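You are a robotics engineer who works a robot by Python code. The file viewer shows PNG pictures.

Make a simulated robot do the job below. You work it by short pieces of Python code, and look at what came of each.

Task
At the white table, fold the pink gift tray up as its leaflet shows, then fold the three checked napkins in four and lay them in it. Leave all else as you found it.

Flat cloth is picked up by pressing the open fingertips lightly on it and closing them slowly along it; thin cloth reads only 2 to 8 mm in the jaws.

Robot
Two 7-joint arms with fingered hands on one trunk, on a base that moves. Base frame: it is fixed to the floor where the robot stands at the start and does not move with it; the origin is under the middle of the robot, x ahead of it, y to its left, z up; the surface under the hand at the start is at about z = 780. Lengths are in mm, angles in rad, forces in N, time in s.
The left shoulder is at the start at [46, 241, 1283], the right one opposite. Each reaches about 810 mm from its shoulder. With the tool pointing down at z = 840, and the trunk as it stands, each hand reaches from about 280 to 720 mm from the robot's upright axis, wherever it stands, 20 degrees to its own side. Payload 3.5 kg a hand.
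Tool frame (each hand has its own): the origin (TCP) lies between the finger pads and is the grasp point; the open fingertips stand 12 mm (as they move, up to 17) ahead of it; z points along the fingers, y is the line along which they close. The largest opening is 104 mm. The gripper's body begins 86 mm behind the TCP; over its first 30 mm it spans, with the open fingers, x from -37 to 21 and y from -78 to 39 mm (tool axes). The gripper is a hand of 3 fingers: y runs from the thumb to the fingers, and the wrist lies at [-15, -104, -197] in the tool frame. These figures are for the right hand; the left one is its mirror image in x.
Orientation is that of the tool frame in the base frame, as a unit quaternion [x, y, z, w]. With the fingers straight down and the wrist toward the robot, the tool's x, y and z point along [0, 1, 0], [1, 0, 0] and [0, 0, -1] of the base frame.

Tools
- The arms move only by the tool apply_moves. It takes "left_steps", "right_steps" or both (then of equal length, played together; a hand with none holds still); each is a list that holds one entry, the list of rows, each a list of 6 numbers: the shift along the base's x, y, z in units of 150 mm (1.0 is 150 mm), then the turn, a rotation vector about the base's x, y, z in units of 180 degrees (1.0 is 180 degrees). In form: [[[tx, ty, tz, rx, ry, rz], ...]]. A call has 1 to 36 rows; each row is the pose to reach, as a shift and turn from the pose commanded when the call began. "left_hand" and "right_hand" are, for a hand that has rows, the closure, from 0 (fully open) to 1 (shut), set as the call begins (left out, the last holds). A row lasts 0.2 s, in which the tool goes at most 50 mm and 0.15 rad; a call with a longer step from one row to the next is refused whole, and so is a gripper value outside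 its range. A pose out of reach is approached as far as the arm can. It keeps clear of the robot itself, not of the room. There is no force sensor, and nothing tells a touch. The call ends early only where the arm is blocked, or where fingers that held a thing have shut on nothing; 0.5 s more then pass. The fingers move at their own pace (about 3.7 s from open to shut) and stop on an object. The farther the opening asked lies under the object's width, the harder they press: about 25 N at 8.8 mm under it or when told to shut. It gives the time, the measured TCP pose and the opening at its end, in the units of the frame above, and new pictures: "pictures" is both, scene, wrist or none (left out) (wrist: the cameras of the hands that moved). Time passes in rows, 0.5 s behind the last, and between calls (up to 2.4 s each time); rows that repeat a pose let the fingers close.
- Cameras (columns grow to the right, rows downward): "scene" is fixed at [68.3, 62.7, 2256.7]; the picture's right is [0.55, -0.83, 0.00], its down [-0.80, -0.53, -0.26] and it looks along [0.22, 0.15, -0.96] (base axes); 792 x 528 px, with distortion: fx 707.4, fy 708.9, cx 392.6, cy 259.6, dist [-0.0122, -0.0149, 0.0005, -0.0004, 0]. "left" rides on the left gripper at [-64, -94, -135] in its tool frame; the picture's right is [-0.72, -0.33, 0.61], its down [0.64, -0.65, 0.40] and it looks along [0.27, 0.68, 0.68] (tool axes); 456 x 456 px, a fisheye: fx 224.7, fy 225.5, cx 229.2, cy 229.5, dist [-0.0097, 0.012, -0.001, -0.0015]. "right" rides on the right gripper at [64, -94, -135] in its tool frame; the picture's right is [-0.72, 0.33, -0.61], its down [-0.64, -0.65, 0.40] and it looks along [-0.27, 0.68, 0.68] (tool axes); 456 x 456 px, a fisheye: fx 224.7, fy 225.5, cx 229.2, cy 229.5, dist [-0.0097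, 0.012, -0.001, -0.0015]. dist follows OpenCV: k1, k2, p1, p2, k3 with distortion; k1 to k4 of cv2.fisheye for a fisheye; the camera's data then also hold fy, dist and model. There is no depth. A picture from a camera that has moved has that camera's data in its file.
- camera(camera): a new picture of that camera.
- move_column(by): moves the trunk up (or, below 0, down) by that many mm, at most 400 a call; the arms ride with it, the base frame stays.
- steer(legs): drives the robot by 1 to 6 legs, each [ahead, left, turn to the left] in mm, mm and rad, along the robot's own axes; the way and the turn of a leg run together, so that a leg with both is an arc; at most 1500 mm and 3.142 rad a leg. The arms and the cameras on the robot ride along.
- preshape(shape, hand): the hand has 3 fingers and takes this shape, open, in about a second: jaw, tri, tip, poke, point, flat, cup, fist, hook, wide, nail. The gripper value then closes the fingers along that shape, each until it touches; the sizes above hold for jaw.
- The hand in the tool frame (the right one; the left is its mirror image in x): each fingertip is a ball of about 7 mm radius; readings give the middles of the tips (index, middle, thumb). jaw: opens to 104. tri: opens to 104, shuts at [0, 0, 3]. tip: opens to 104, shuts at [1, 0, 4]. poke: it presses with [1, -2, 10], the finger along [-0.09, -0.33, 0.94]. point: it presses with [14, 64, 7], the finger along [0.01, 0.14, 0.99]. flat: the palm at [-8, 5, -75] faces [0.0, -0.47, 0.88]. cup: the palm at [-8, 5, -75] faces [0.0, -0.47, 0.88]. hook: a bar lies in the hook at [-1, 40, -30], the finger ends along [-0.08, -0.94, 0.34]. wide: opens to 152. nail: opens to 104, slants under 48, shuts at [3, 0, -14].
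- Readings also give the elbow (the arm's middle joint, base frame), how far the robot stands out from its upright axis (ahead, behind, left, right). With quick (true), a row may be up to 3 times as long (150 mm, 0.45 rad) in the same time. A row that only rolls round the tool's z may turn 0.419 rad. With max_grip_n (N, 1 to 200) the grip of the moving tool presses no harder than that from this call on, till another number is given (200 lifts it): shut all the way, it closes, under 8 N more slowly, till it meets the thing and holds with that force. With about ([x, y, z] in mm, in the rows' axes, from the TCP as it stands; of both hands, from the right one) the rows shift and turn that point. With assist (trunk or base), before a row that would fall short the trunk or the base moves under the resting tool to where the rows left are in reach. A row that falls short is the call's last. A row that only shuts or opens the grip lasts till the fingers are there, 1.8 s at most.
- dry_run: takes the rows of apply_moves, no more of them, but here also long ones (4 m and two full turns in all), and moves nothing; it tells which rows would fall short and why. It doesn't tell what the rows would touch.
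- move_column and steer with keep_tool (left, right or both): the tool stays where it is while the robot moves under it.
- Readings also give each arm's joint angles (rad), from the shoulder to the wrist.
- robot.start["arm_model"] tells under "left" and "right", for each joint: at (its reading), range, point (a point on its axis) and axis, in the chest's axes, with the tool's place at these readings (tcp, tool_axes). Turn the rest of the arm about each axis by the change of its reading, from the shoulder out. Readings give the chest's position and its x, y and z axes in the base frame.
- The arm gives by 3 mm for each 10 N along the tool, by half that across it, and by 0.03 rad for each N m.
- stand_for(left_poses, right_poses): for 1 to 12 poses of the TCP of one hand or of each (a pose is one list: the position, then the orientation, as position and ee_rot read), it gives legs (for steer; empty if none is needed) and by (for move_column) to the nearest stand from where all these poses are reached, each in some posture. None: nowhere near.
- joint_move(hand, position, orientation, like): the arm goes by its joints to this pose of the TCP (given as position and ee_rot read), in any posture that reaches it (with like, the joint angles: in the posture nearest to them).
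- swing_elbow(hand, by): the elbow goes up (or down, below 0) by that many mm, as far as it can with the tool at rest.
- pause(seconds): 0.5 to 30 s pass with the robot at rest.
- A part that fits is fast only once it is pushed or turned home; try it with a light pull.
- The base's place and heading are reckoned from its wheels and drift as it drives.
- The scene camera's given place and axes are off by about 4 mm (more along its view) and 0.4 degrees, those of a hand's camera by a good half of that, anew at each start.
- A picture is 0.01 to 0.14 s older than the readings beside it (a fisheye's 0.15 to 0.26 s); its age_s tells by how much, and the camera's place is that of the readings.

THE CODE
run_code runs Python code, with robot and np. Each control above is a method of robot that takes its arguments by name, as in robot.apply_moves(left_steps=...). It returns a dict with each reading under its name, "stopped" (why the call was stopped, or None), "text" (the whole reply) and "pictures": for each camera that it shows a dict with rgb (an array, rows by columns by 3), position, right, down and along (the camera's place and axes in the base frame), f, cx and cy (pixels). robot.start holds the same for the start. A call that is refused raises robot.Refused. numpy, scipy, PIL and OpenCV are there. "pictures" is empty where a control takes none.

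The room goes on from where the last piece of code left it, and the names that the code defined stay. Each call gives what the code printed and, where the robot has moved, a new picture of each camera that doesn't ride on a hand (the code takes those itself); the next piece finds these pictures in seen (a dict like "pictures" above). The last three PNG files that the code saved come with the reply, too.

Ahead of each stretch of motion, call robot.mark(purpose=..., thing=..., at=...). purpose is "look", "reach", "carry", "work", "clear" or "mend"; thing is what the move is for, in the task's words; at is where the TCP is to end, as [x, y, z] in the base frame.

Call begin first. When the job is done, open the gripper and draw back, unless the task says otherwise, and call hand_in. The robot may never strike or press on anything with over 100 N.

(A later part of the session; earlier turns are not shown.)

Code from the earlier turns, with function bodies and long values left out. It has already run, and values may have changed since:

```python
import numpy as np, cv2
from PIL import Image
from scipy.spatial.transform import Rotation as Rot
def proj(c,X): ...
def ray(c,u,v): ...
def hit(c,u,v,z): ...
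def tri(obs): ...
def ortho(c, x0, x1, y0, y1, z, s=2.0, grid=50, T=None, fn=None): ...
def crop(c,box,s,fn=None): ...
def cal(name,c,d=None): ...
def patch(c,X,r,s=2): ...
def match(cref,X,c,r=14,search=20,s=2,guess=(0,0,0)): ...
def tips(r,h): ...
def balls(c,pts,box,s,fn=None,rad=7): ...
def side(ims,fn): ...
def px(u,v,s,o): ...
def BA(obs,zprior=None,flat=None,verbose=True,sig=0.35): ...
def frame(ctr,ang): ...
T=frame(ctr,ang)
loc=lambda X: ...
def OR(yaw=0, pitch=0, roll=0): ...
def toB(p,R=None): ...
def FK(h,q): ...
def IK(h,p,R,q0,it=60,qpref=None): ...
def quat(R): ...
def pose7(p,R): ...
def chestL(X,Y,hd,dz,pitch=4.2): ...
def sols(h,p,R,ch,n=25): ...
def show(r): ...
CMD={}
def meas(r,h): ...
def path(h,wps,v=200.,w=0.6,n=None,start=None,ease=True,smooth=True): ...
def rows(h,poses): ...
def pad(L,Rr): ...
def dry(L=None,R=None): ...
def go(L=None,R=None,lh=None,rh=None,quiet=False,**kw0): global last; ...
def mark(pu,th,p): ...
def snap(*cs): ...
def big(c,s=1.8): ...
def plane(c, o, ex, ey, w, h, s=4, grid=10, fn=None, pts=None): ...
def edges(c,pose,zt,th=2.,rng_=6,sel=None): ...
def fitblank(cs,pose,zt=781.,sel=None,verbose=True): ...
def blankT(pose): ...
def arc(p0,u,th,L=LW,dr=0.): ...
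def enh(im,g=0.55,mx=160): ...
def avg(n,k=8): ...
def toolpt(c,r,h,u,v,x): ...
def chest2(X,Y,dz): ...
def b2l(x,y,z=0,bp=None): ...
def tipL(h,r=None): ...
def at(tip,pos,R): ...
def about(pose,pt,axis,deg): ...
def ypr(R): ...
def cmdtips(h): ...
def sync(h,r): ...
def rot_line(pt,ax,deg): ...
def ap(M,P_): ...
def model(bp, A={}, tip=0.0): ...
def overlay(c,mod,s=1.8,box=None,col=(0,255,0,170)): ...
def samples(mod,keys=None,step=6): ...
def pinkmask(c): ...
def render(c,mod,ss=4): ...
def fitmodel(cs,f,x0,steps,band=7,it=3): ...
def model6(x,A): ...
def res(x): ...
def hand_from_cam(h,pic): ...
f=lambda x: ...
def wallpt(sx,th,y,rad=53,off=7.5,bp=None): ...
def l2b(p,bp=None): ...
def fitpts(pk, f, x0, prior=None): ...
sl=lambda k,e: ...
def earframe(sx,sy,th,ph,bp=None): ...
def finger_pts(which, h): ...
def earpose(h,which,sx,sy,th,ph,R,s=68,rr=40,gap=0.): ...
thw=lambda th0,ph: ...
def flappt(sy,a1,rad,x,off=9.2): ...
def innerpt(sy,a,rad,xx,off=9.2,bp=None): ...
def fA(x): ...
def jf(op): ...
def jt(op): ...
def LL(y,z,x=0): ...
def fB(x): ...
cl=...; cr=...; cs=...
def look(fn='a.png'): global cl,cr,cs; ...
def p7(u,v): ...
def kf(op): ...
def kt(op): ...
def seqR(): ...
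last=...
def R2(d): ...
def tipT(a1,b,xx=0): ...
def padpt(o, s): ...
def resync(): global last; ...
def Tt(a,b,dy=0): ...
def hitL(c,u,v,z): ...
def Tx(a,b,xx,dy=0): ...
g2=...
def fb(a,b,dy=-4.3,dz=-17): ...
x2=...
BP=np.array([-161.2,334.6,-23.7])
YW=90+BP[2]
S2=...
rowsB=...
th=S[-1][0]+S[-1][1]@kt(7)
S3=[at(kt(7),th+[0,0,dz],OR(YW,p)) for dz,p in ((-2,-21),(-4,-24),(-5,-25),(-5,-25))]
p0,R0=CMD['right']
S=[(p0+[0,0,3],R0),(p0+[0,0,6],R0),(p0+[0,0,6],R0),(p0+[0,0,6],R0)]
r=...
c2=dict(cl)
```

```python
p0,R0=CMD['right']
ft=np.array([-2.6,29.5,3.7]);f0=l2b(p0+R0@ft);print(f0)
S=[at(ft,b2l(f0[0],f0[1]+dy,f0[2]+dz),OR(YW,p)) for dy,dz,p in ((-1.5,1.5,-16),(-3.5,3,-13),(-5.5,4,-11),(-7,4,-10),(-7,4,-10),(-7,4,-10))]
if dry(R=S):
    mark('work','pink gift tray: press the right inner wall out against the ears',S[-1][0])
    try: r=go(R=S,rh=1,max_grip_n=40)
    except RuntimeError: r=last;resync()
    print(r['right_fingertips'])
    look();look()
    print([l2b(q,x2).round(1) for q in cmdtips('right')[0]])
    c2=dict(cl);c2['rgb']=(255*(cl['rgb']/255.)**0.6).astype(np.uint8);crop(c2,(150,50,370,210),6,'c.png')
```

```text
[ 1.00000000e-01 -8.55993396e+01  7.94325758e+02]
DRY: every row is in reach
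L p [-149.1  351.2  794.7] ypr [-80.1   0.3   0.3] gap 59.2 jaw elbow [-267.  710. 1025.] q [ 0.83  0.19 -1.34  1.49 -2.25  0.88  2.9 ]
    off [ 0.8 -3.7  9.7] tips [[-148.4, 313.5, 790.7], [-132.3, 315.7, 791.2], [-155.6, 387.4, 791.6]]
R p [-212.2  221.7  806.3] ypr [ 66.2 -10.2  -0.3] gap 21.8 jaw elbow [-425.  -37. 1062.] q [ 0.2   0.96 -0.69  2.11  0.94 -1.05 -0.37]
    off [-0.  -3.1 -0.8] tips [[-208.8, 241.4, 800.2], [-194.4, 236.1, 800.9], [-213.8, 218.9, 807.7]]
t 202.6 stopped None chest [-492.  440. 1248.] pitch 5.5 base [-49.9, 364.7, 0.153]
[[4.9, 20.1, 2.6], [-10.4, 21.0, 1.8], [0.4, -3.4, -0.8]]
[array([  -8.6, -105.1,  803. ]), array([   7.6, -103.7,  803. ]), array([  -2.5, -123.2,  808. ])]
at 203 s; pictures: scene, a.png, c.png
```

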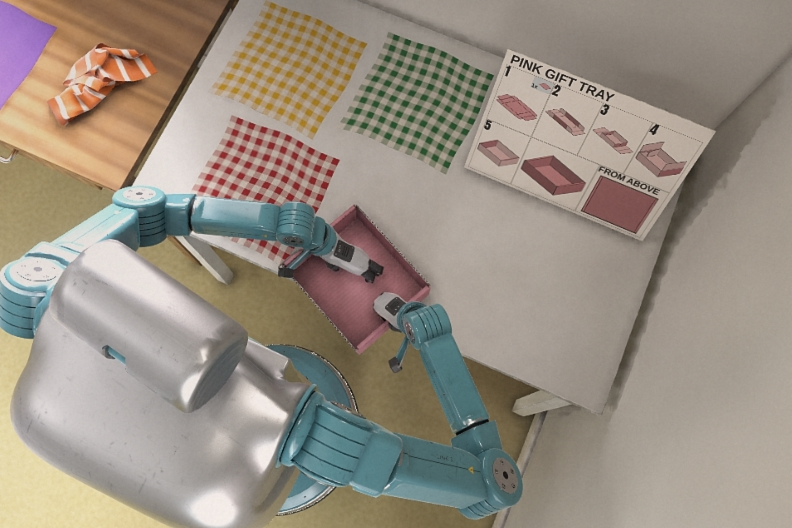

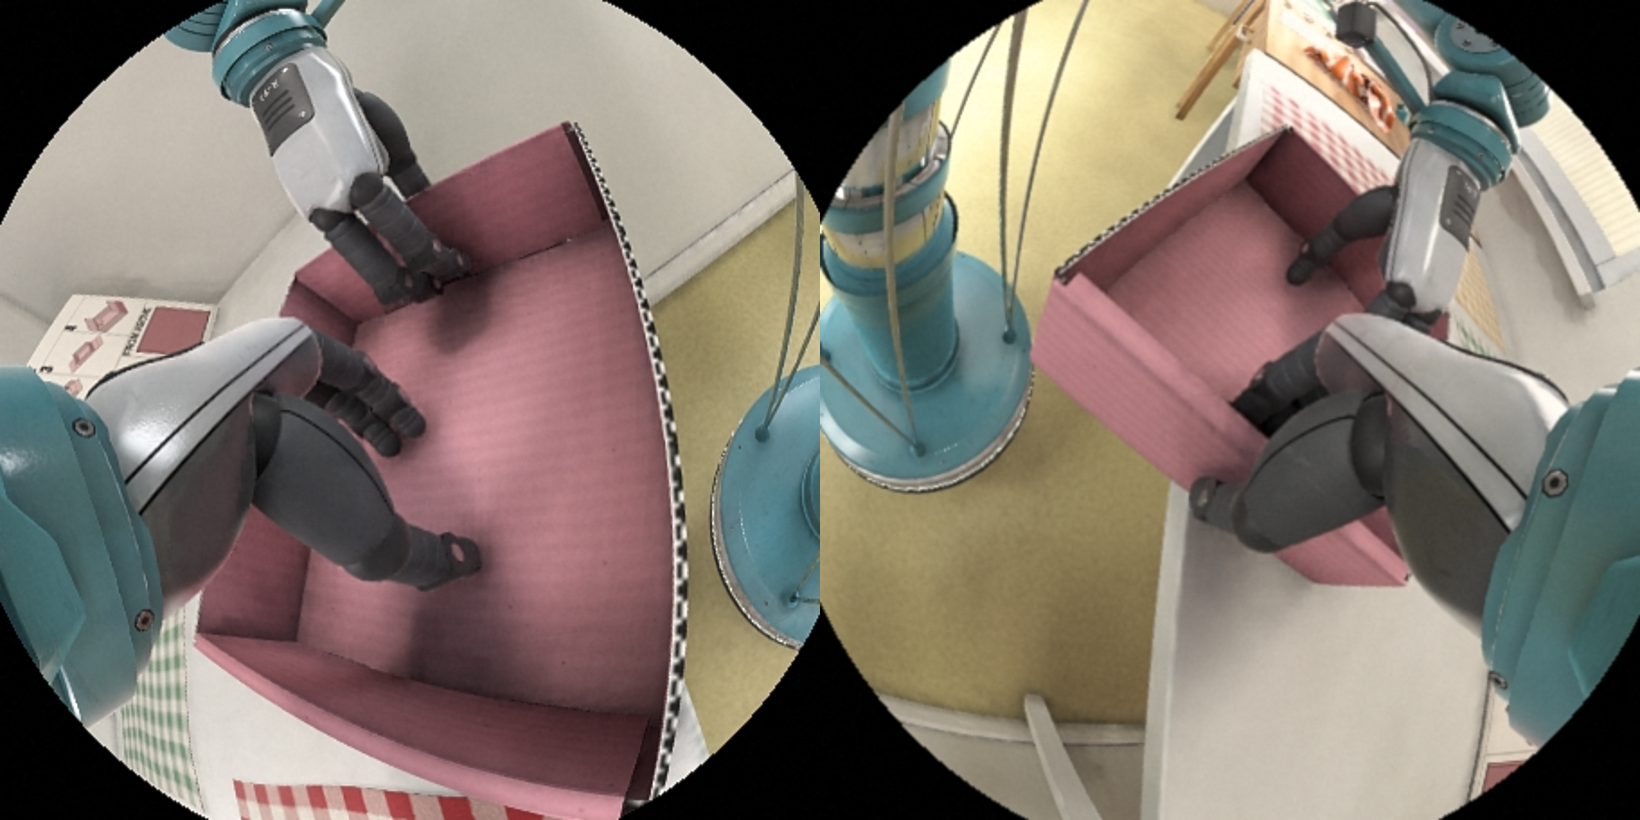

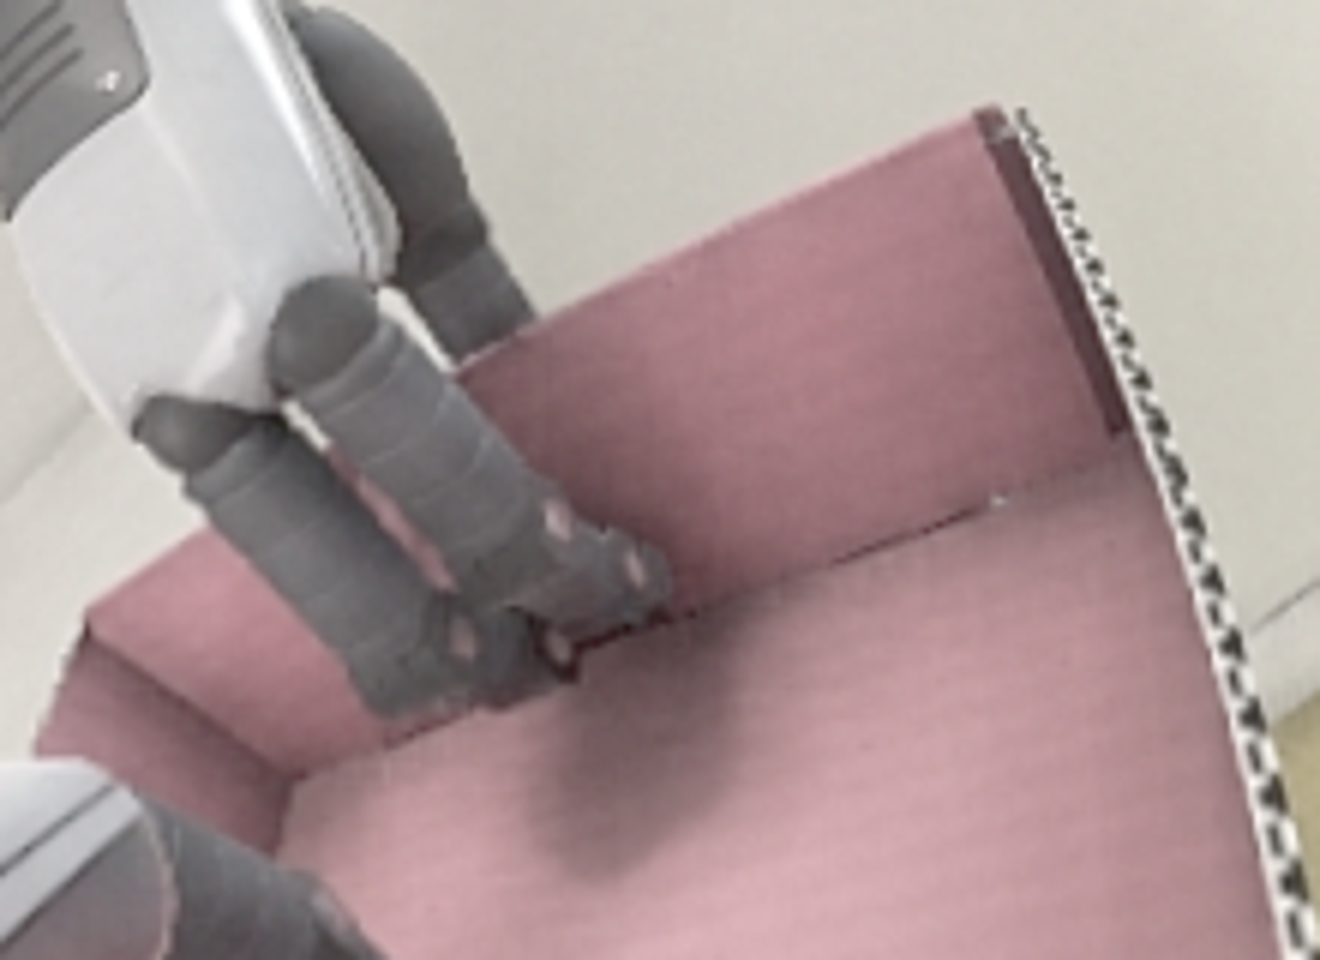

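```python
p0,R0=CMD['right']
tt=np.array([0.4,-3.4,-0.8]);th=p0+R0@tt
inw=b2l(0,1,0)-b2l(0,0,0)
S=[at(tt,th+[0,0,dz]+inw*dy,OR(YW,p)) for dz,dy,p in ((-2,.5,-13),(-4,1,-16),(-5.5,1.5,-19),(-5.5,1.5,-19))]
if dry(R=S):
    mark('work','pink gift tray: press the right tabs down into their slots',S[-1][0])
    try: r=go(R=S)
    except RuntimeError: r=last;resync()
    print(r['right_fingertips'])
    look();look()
    c3=dict(cl);c3['rgb']=(255*(cl['rgb']/255.)**0.6).astype(np.uint8);side([crop(c2,(250,55,360,170),7),crop(c3,(250,55,360,170),7)],'c.png')
```

```text
DRY: every row is in reach
L p [-149.1  350.5  794.5] ypr [-80.1   0.4   0.4] gap 58.9 jaw elbow [-267.  710. 1025.] q [ 0.82  0.18 -1.34  1.48 -2.26  0.88  2.9 ]
    off [ 0.8 -4.4  9.5] tips [[-148.4, 312.8, 790.5], [-132.2, 315.8, 790.8], [-155.5, 387.8, 791.7]]
R p [-211.   223.5  806.3] ypr [ 66.2 -18.8  -0.4] gap 14.6 jaw elbow [-403.  -17. 1045.] q [ 0.31  0.87 -0.76  2.1   0.84 -1.27 -0.28]
    off [ 0.6 -2.5  5.2] tips [[-210.8, 238.2, 799.4], [-194.8, 232.6, 799.4], [-212.6, 219.8, 805.8]]
t 204.1 stopped None chest [-493.  440. 1248.] pitch 5.4 base [-49.8, 364.7, 0.153]
[[5.8, 15.0, 2.1], [-11.1, 16.4, 1.8], [0.0, -3.6, 1.8]]
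at 204 s; pictures: scene, a.png, c.png
```

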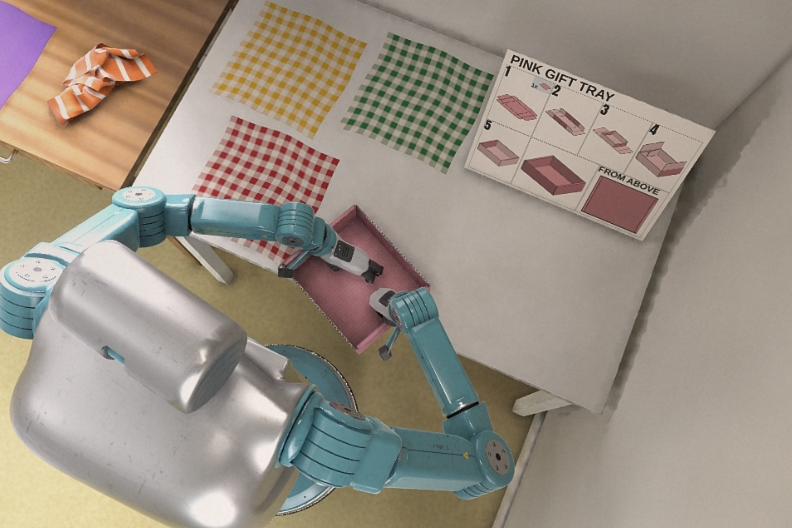

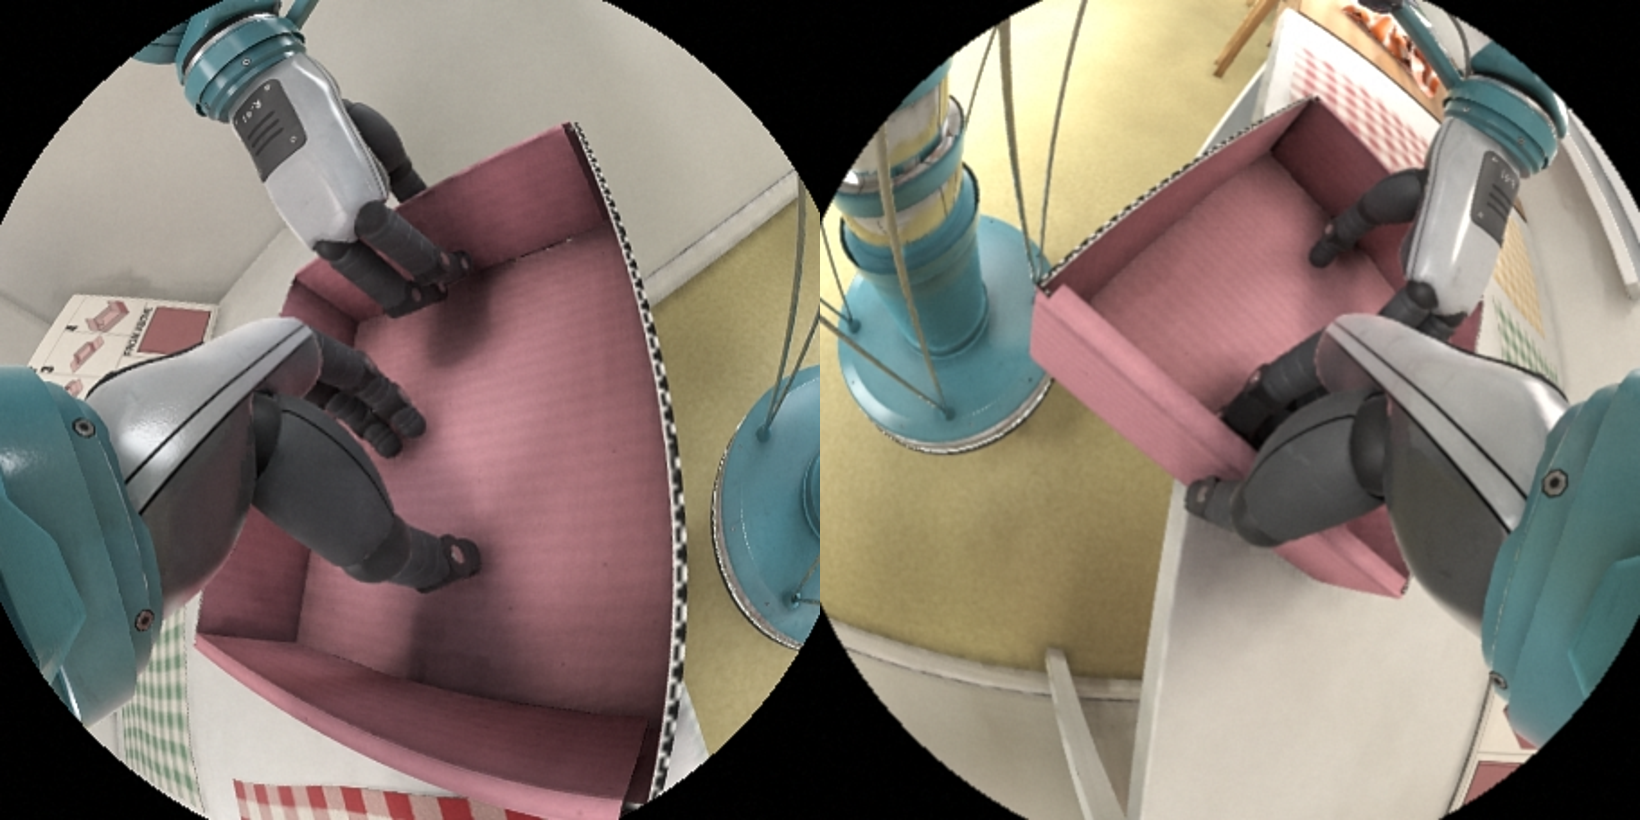

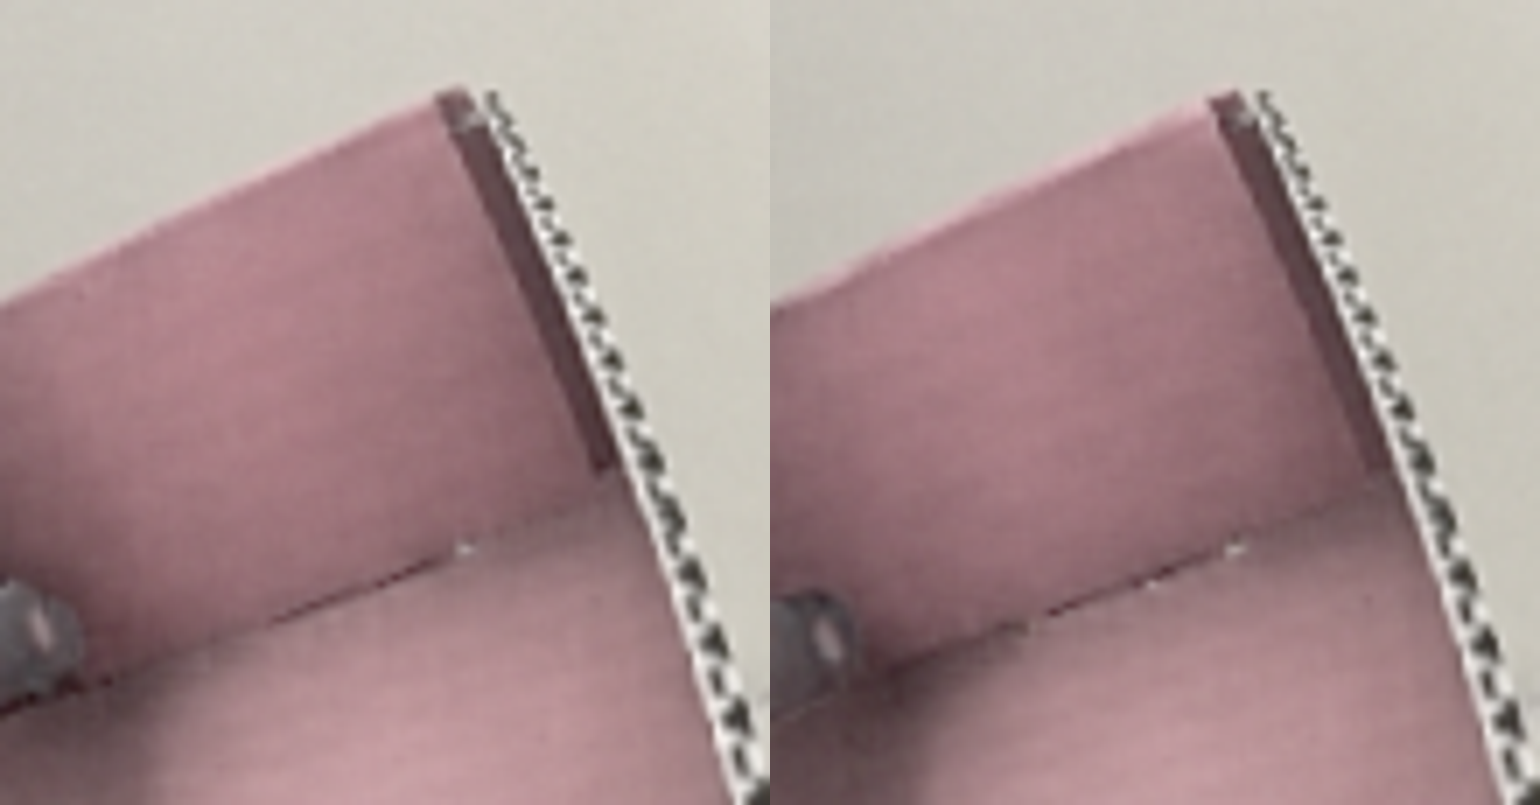

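```python
p0,R0=CMD['right']
pl=CMD['left'][0]
L=path('left',[(pl+[0,0,45],OR(-79)),(pl+[0,15,95],OR(-72,2)),(np.array([-120,470,910.]),OR(-45,0)),(np.array([-100,540,910.]),OR(-25,0))],v=150,w=.6)
start=(p0+[0,0,4.5],R0)
BP0=np.array([-161.5,332.5,-23.7]);BP1=np.array([-40,290,0.])
def ride(pose,b0,b1):
    q=l2b(pose[0],b0);return (b2l(q[0],q[1],q[2],b1),Rot.from_euler('z',b1[2]-b0[2],degrees=True).as_matrix()@pose[1])
ss=np.array([0.03,.1,.22,.37,.53,.69,.83,.94,1])
Rr=[start]*4+[ride(start,BP0,BP0+(BP1-BP0)*s) for s in ss]
print(len(L),[l[0].round(0).tolist() for l in L[:5]])
if dry(L,Rr):
    mark('carry','pink gift tray, onto the table',Rr[-1][0])
    try: r=go(L,Rr)
    except RuntimeError: r=last;resync()
    look()
    g3=lambda x:model(x[:3],{'L':(90,90,90),'R':(90,90,90),'N':x[3],'F':x[4],'NL':90,'FL':90,'NR':90,'FR':90})
    x3=np.r_[BP1,86,86]
    for k in range(2): x3=fitmodel([cl,cr,cs],g3,x3,[.7,.7,.3,1.5,1.5])
    print(x3.round(1).tolist())
    overlay(cs,g3(x3),4.5,(300,150,520,340)).save('c.png')
```

```text
12 [[-150.0, 355.0, 799.0], [-150.0, 355.0, 826.0], [-150.0, 359.0, 856.0], [-150.0, 369.0, 880.0], [-147.0, 385.0, 891.0]]
DRY: left hand would fall short: row 10, 11, 12, 13 (row 10: joint 5, 7 at its end (1 is at the shoulder); short by 22.0 mm and 0.122 rad; another posture of the arm reaches the last pose; with assist the robot looks for a place from which the rows are in reach)
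at 204 s; pictures: scene
```

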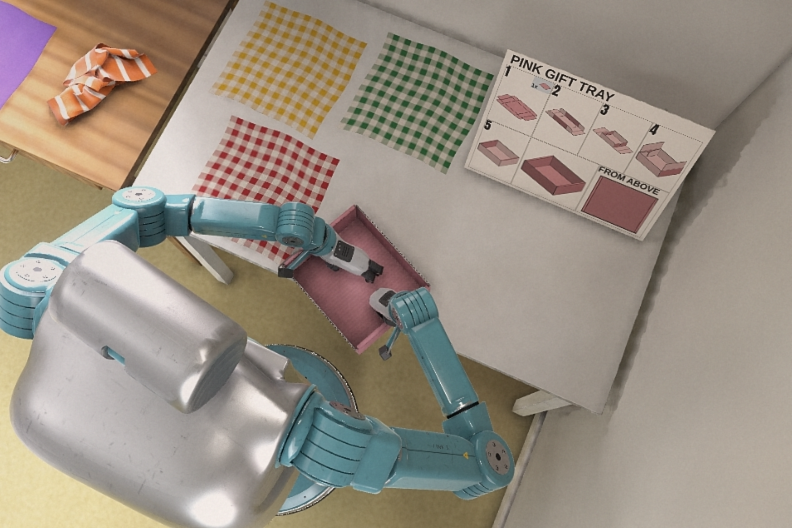

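```python
L=path('left',[(pl+[0,0,45],OR(-80)),(pl+[0,15,95],OR(-79,4)),(np.array([-135,440,915.]),OR(-76,12)),(np.array([-125,500,925.]),OR(-72,16))],v=130,w=.6)
print(len(L),[l[0].round(0).tolist() for l in L[:6]])
if dry(L,Rr):
    mark('carry','pink gift tray, onto the table',Rr[-1][0])
    try: r=go(L,Rr)
    except RuntimeError: r=last;resync()
    look()
    g3=lambda x:model(x[:3],{'L':(90,90,90),'R':(90,90,90),'N':x[3],'F':x[4],'NL':90,'FL':90,'NR':90,'FR':90})
    x3=np.r_[BP1,86,86]
    for k in range(2): x3=fitmodel([cl,cr,cs],g3,x3,[.7,.7,.3,1.5,1.5])
    print(x3.round(1).tolist())
    overlay(cs,g3(x3),4.5,(300,150,520,340)).save('c.png')
```

```text
11 [[-150.0, 355.0, 797.0], [-150.0, 355.0, 821.0], [-150.0, 357.0, 845.0], [-150.0, 364.0, 869.0], [-149.0, 375.0, 886.0], [-146.0, 394.0, 899.0]]
DRY: every row is in reach
L p [-124.9  500.   924.4] ypr [-72.1  15.8   0.1] gap 59.2 jaw elbow [-354.  839. 1017.] q [ 0.49  0.61 -0.67  2.03 -2.    1.05  2.68]
    off [ 0.1  0.  -0.6] tips [[-119.1, 463.1, 930.5], [-103.4, 468.4, 930.7], [-135.7, 534.1, 911.6]]
R p [-42.3 171.5 807.2] ypr [ 90.1 -18.6  -0.1] gap 14.8 jaw elbow [-288.   41. 1061.] q [ 0.79  0.63 -0.81  1.3   1.18 -1.38 -1.18]
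    off [ 0.7 -0.8  1.6] tips [[-48.3, 187.1, 798.5], [-33.2, 188.8, 799.3], [-42.4, 167.5, 807.5]]
t 207.1 stopped None chest [-491.  440. 1248.] pitch 5.5 base [-49.8, 364.8, 0.153]
[-49.2, 291.9, 3.8, 89.5, 88.5]
at 207 s; pictures: scene, a.png, c.png
```

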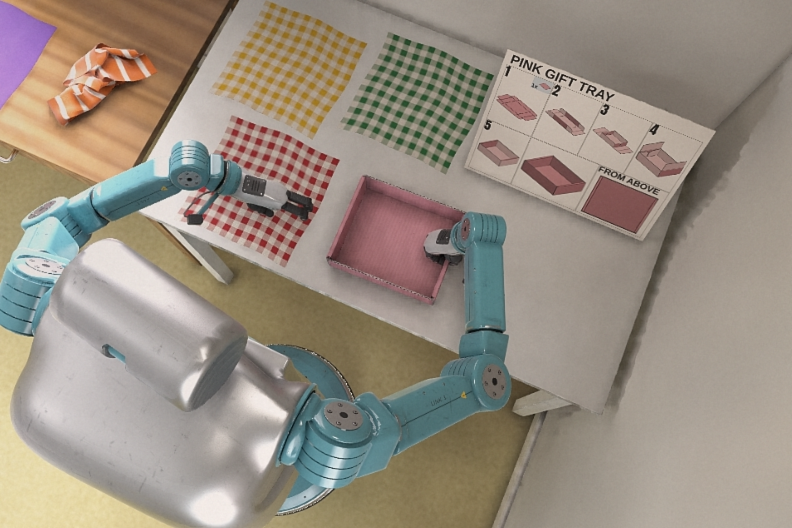

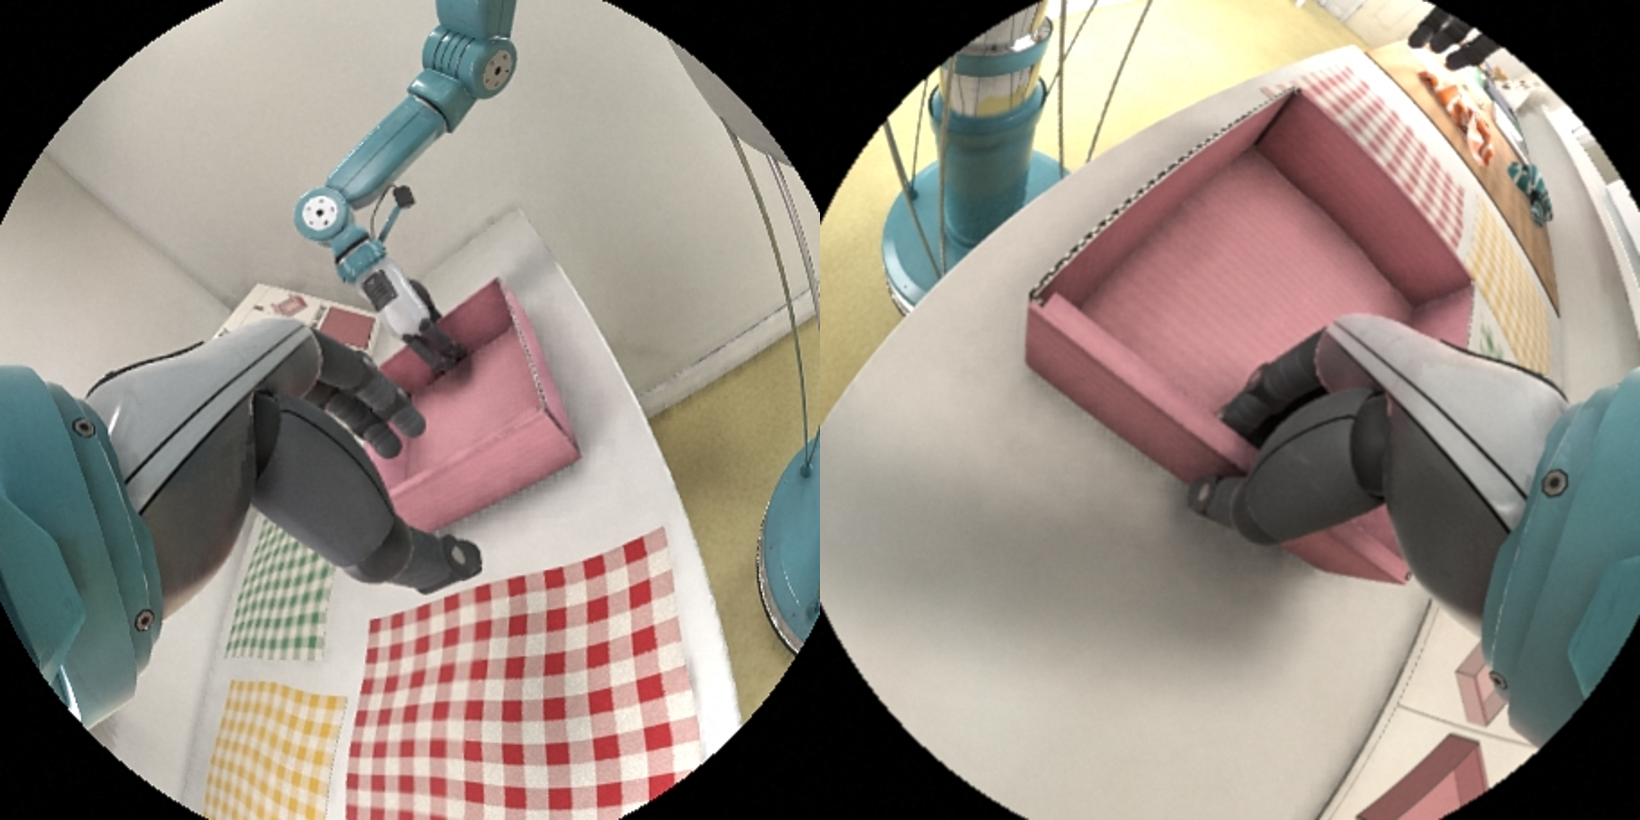

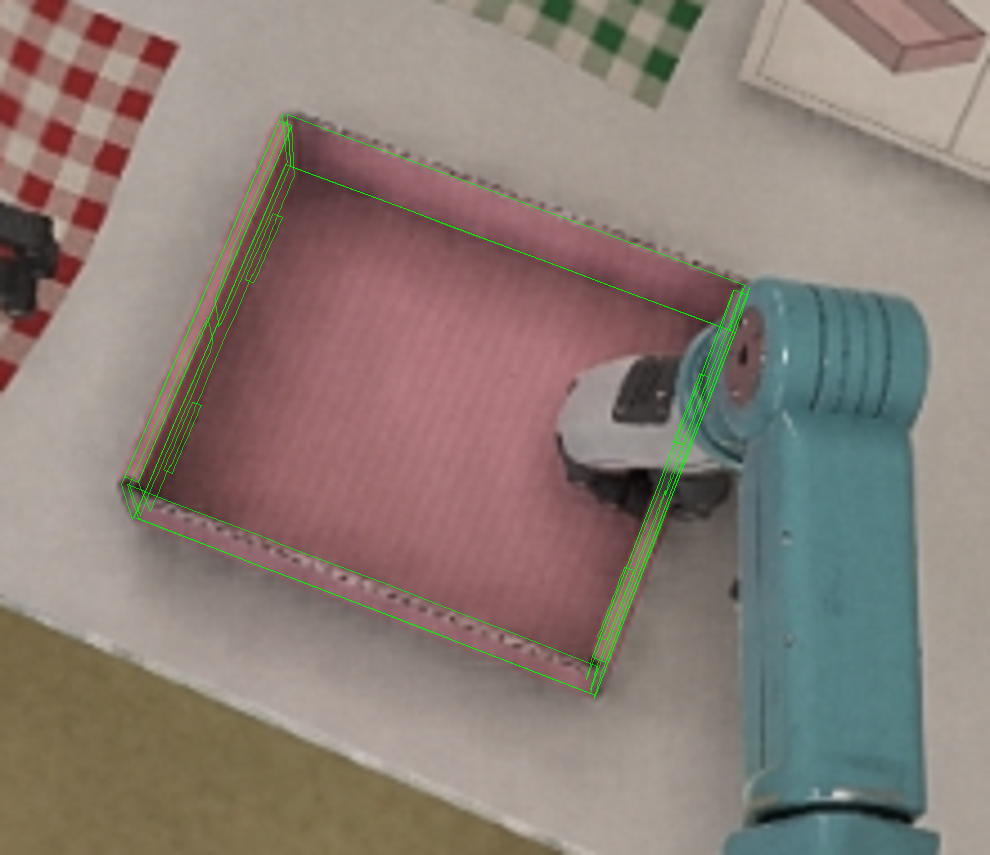

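```python
import inspect
BP=x3[:3]
look()
print(CMD)
```

```text
{'left': (array([-125.,  500.,  925.]), array([[ 0.95105652,  0.2970462 ,  0.08517663],
       [ 0.30901699, -0.9142142 , -0.2621467 ],
       [ 0.        ,  0.27563736, -0.9612617 ]])), 'right': (array([-43.06939155, 172.27968652, 805.60707169]), array([[-1.00000000e+00,  5.15008880e-17, -2.09115875e-17],
       [ 7.55339484e-17,  9.45518576e-01, -3.25568154e-01],
       [ 0.00000000e+00, -3.25568154e-01, -9.45518576e-01]]))}
at 207 s; pictures: a.png
```

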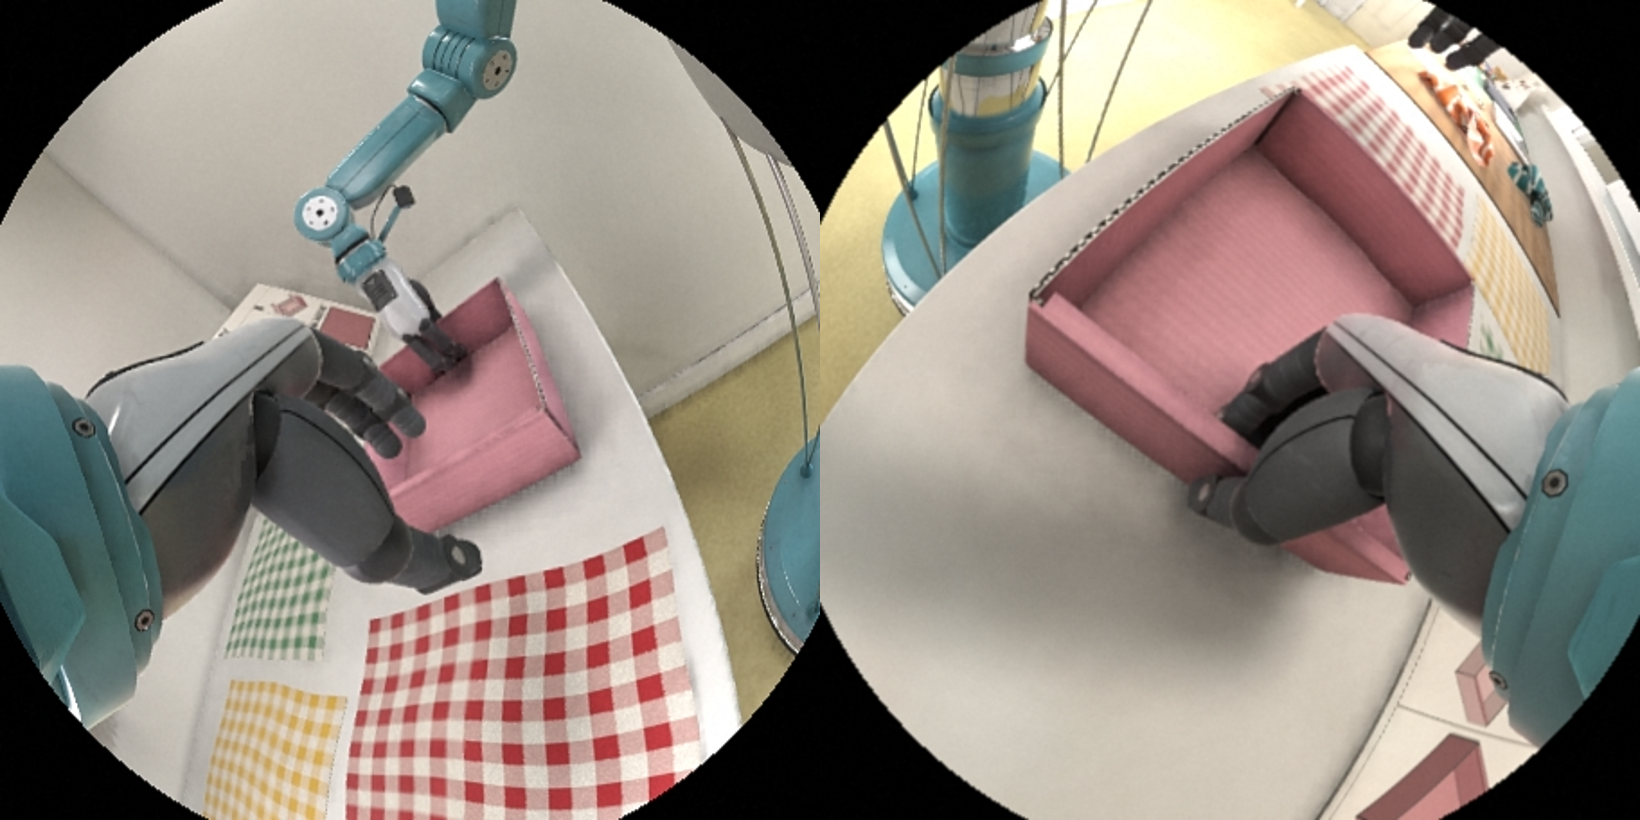

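```python
ortho(cs,-300,500,-100,950,780,s=1.4,T=T,fn='b.png')
big(cs).save('c.png')
```

```text
at 207 s; pictures: b.png, c.png
```

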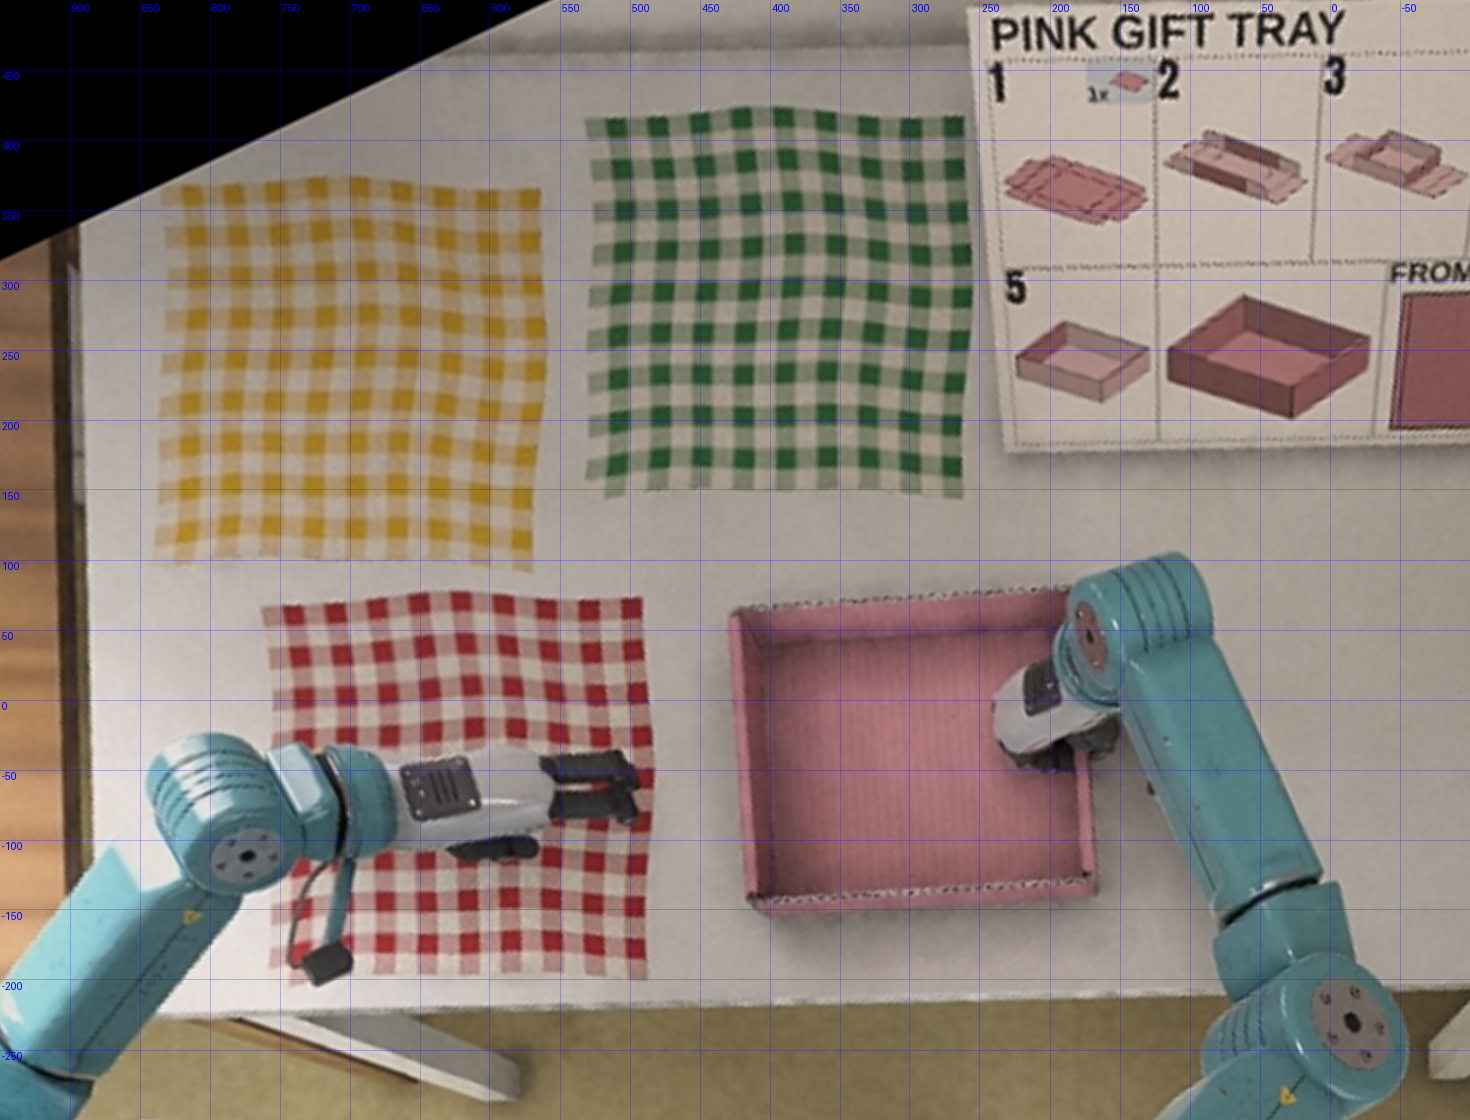

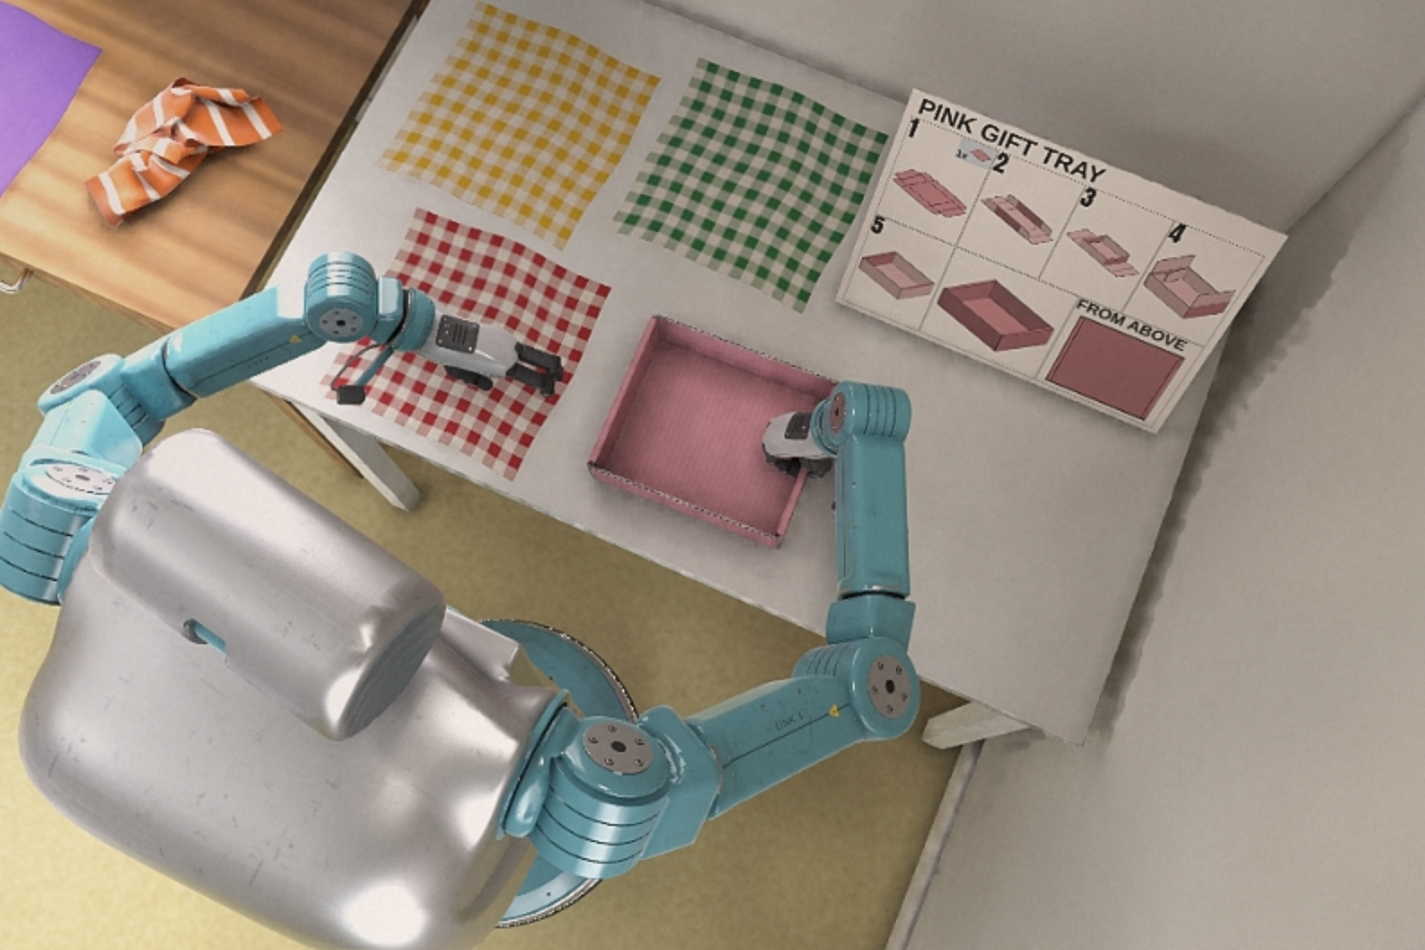

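```python
p0,R0=CMD['right']
pe=np.array([-50,195,915.])
W=[(p0,R0)]*3+path('right',[(p0+[0,-1,25],OR(90,-14,0)),(np.array([-44,174,872.]),OR(88,-6,0)),(pe,OR(72,0,0))],v=130)
dry(R=W)
mark('clear','pink gift tray',pe)
r=go(R=W,rh=1-56/104,max_grip_n=200)
look()
ortho(cs,-220,150,100,500,781,s=2.5,T=T,fn='b.png')
```

```text
DRY: every row is in reach
L p [-124.6  499.8  924.2] ypr [-72.1  15.8   0.1] gap 59.2 jaw elbow [-353.  839. 1017.] q [ 0.49  0.61 -0.67  2.03 -2.    1.05  2.68]
    off [ 0.4 -0.2 -0.8] tips [[-118.8, 462.9, 930.3], [-103.2, 468.2, 930.5], [-135.5, 533.9, 911.4]]
R p [-49.9 194.3 915.2] ypr [72.  -0.1  0.1] gap 55.9 jaw elbow [-327.   -5. 1075.] q [ 0.67  0.8  -0.54  1.64  1.42 -1.32 -0.83]
    off [ 0.1 -0.7  0.2] tips [[-43.6, 229.5, 911.1], [-28.0, 224.6, 912.1], [-61.1, 159.7, 912.5]]
t 211.1 stopped None chest [-491.  440. 1248.] pitch 5.5 base [-49.8, 364.8, 0.153]
at 211 s; pictures: scene, a.png, b.png
```

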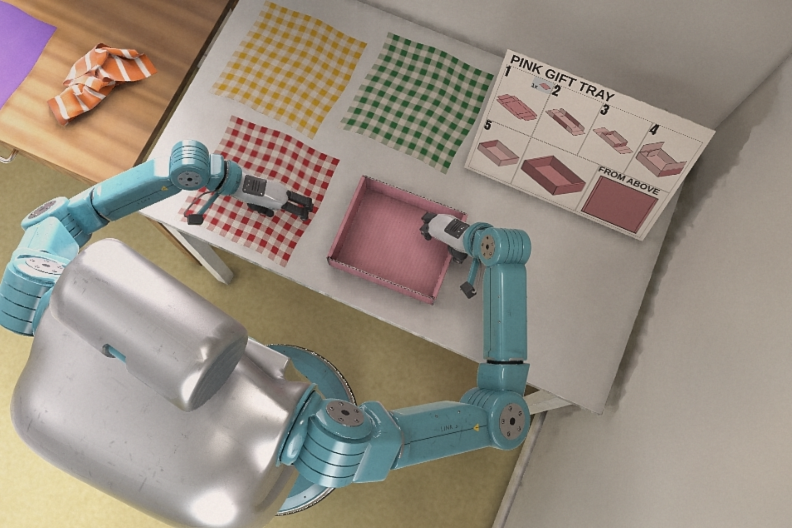

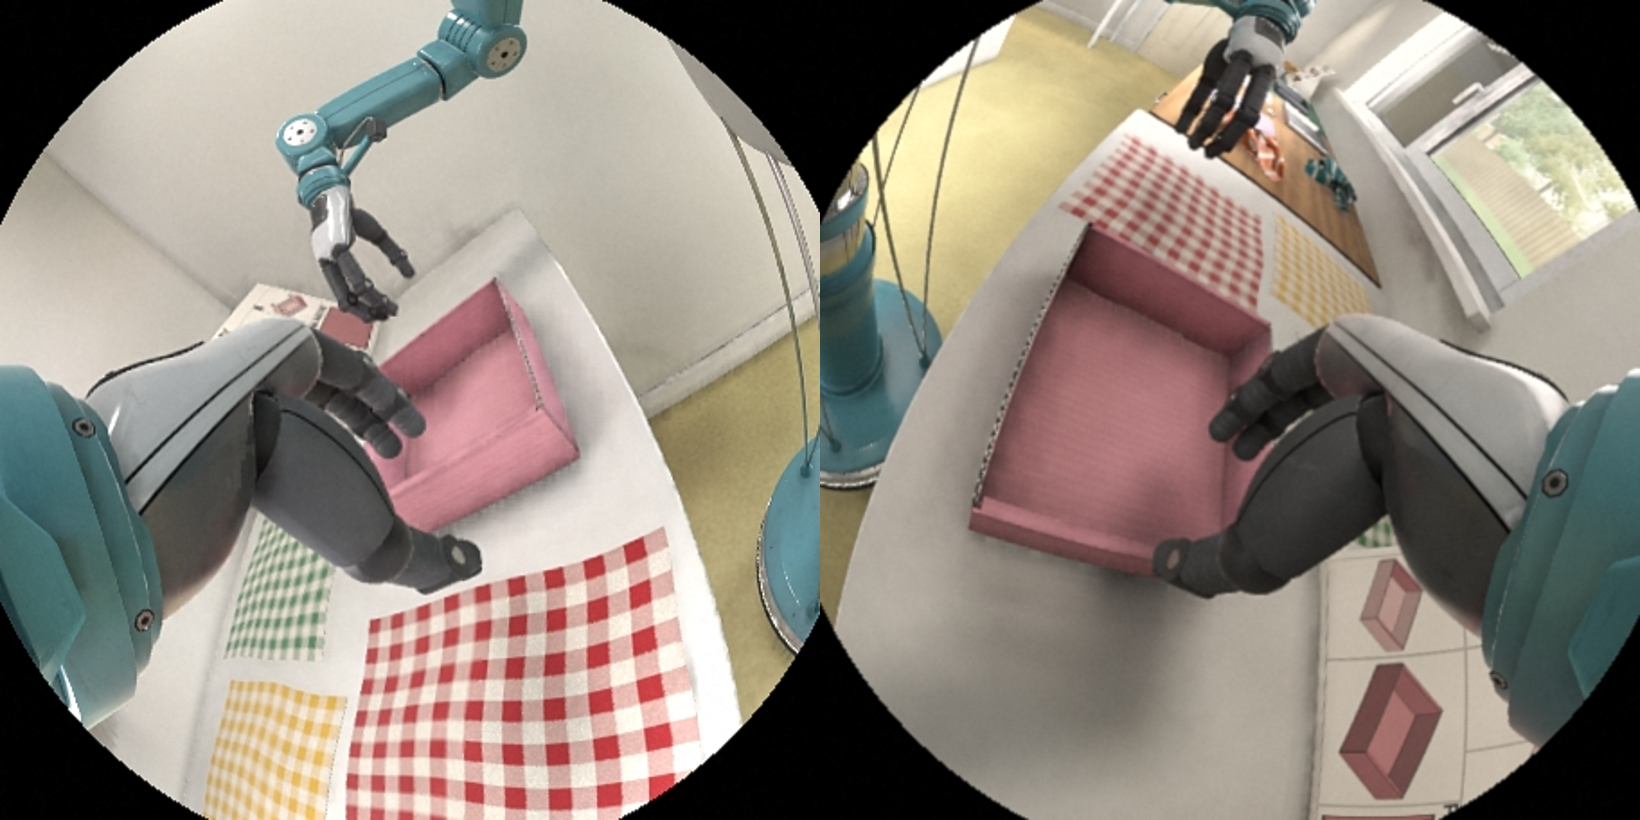

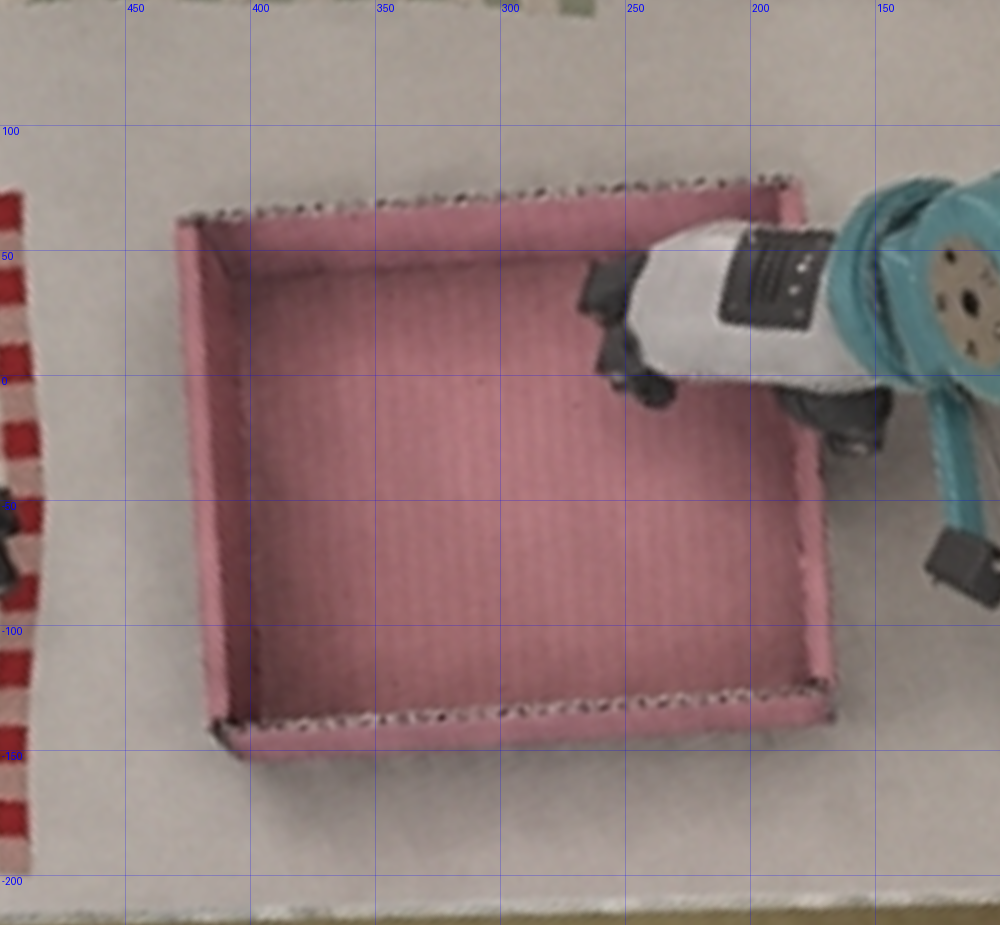

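```python
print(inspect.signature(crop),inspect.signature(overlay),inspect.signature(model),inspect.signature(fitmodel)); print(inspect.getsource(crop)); print(g3, BP)
def avg(cam,n=6):
    cs_=[snap(cam) for i in range(n)]
    c=dict(cs_[0]);c['rgb']=np.mean([x['rgb'].astype(float) for x in cs_],0).astype(np.uint8);return c
a=avg('left');b=avg('right')
ia=Image.fromarray(a['rgb'][140:300,190:350]).resize((800,800),Image.BICUBIC)
ib=Image.fromarray(b['rgb'][115:325,65:275]).resize((800,800),Image.BICUBIC)
side([ia,ib],'a.png')
```

```text
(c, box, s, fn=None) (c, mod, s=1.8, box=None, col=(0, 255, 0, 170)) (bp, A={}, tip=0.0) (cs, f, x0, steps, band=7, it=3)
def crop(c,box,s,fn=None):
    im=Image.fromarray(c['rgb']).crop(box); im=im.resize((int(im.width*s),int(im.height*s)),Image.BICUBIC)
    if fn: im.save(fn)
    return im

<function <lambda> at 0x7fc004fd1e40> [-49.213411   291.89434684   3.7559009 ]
at 211 s; pictures: a.png
```

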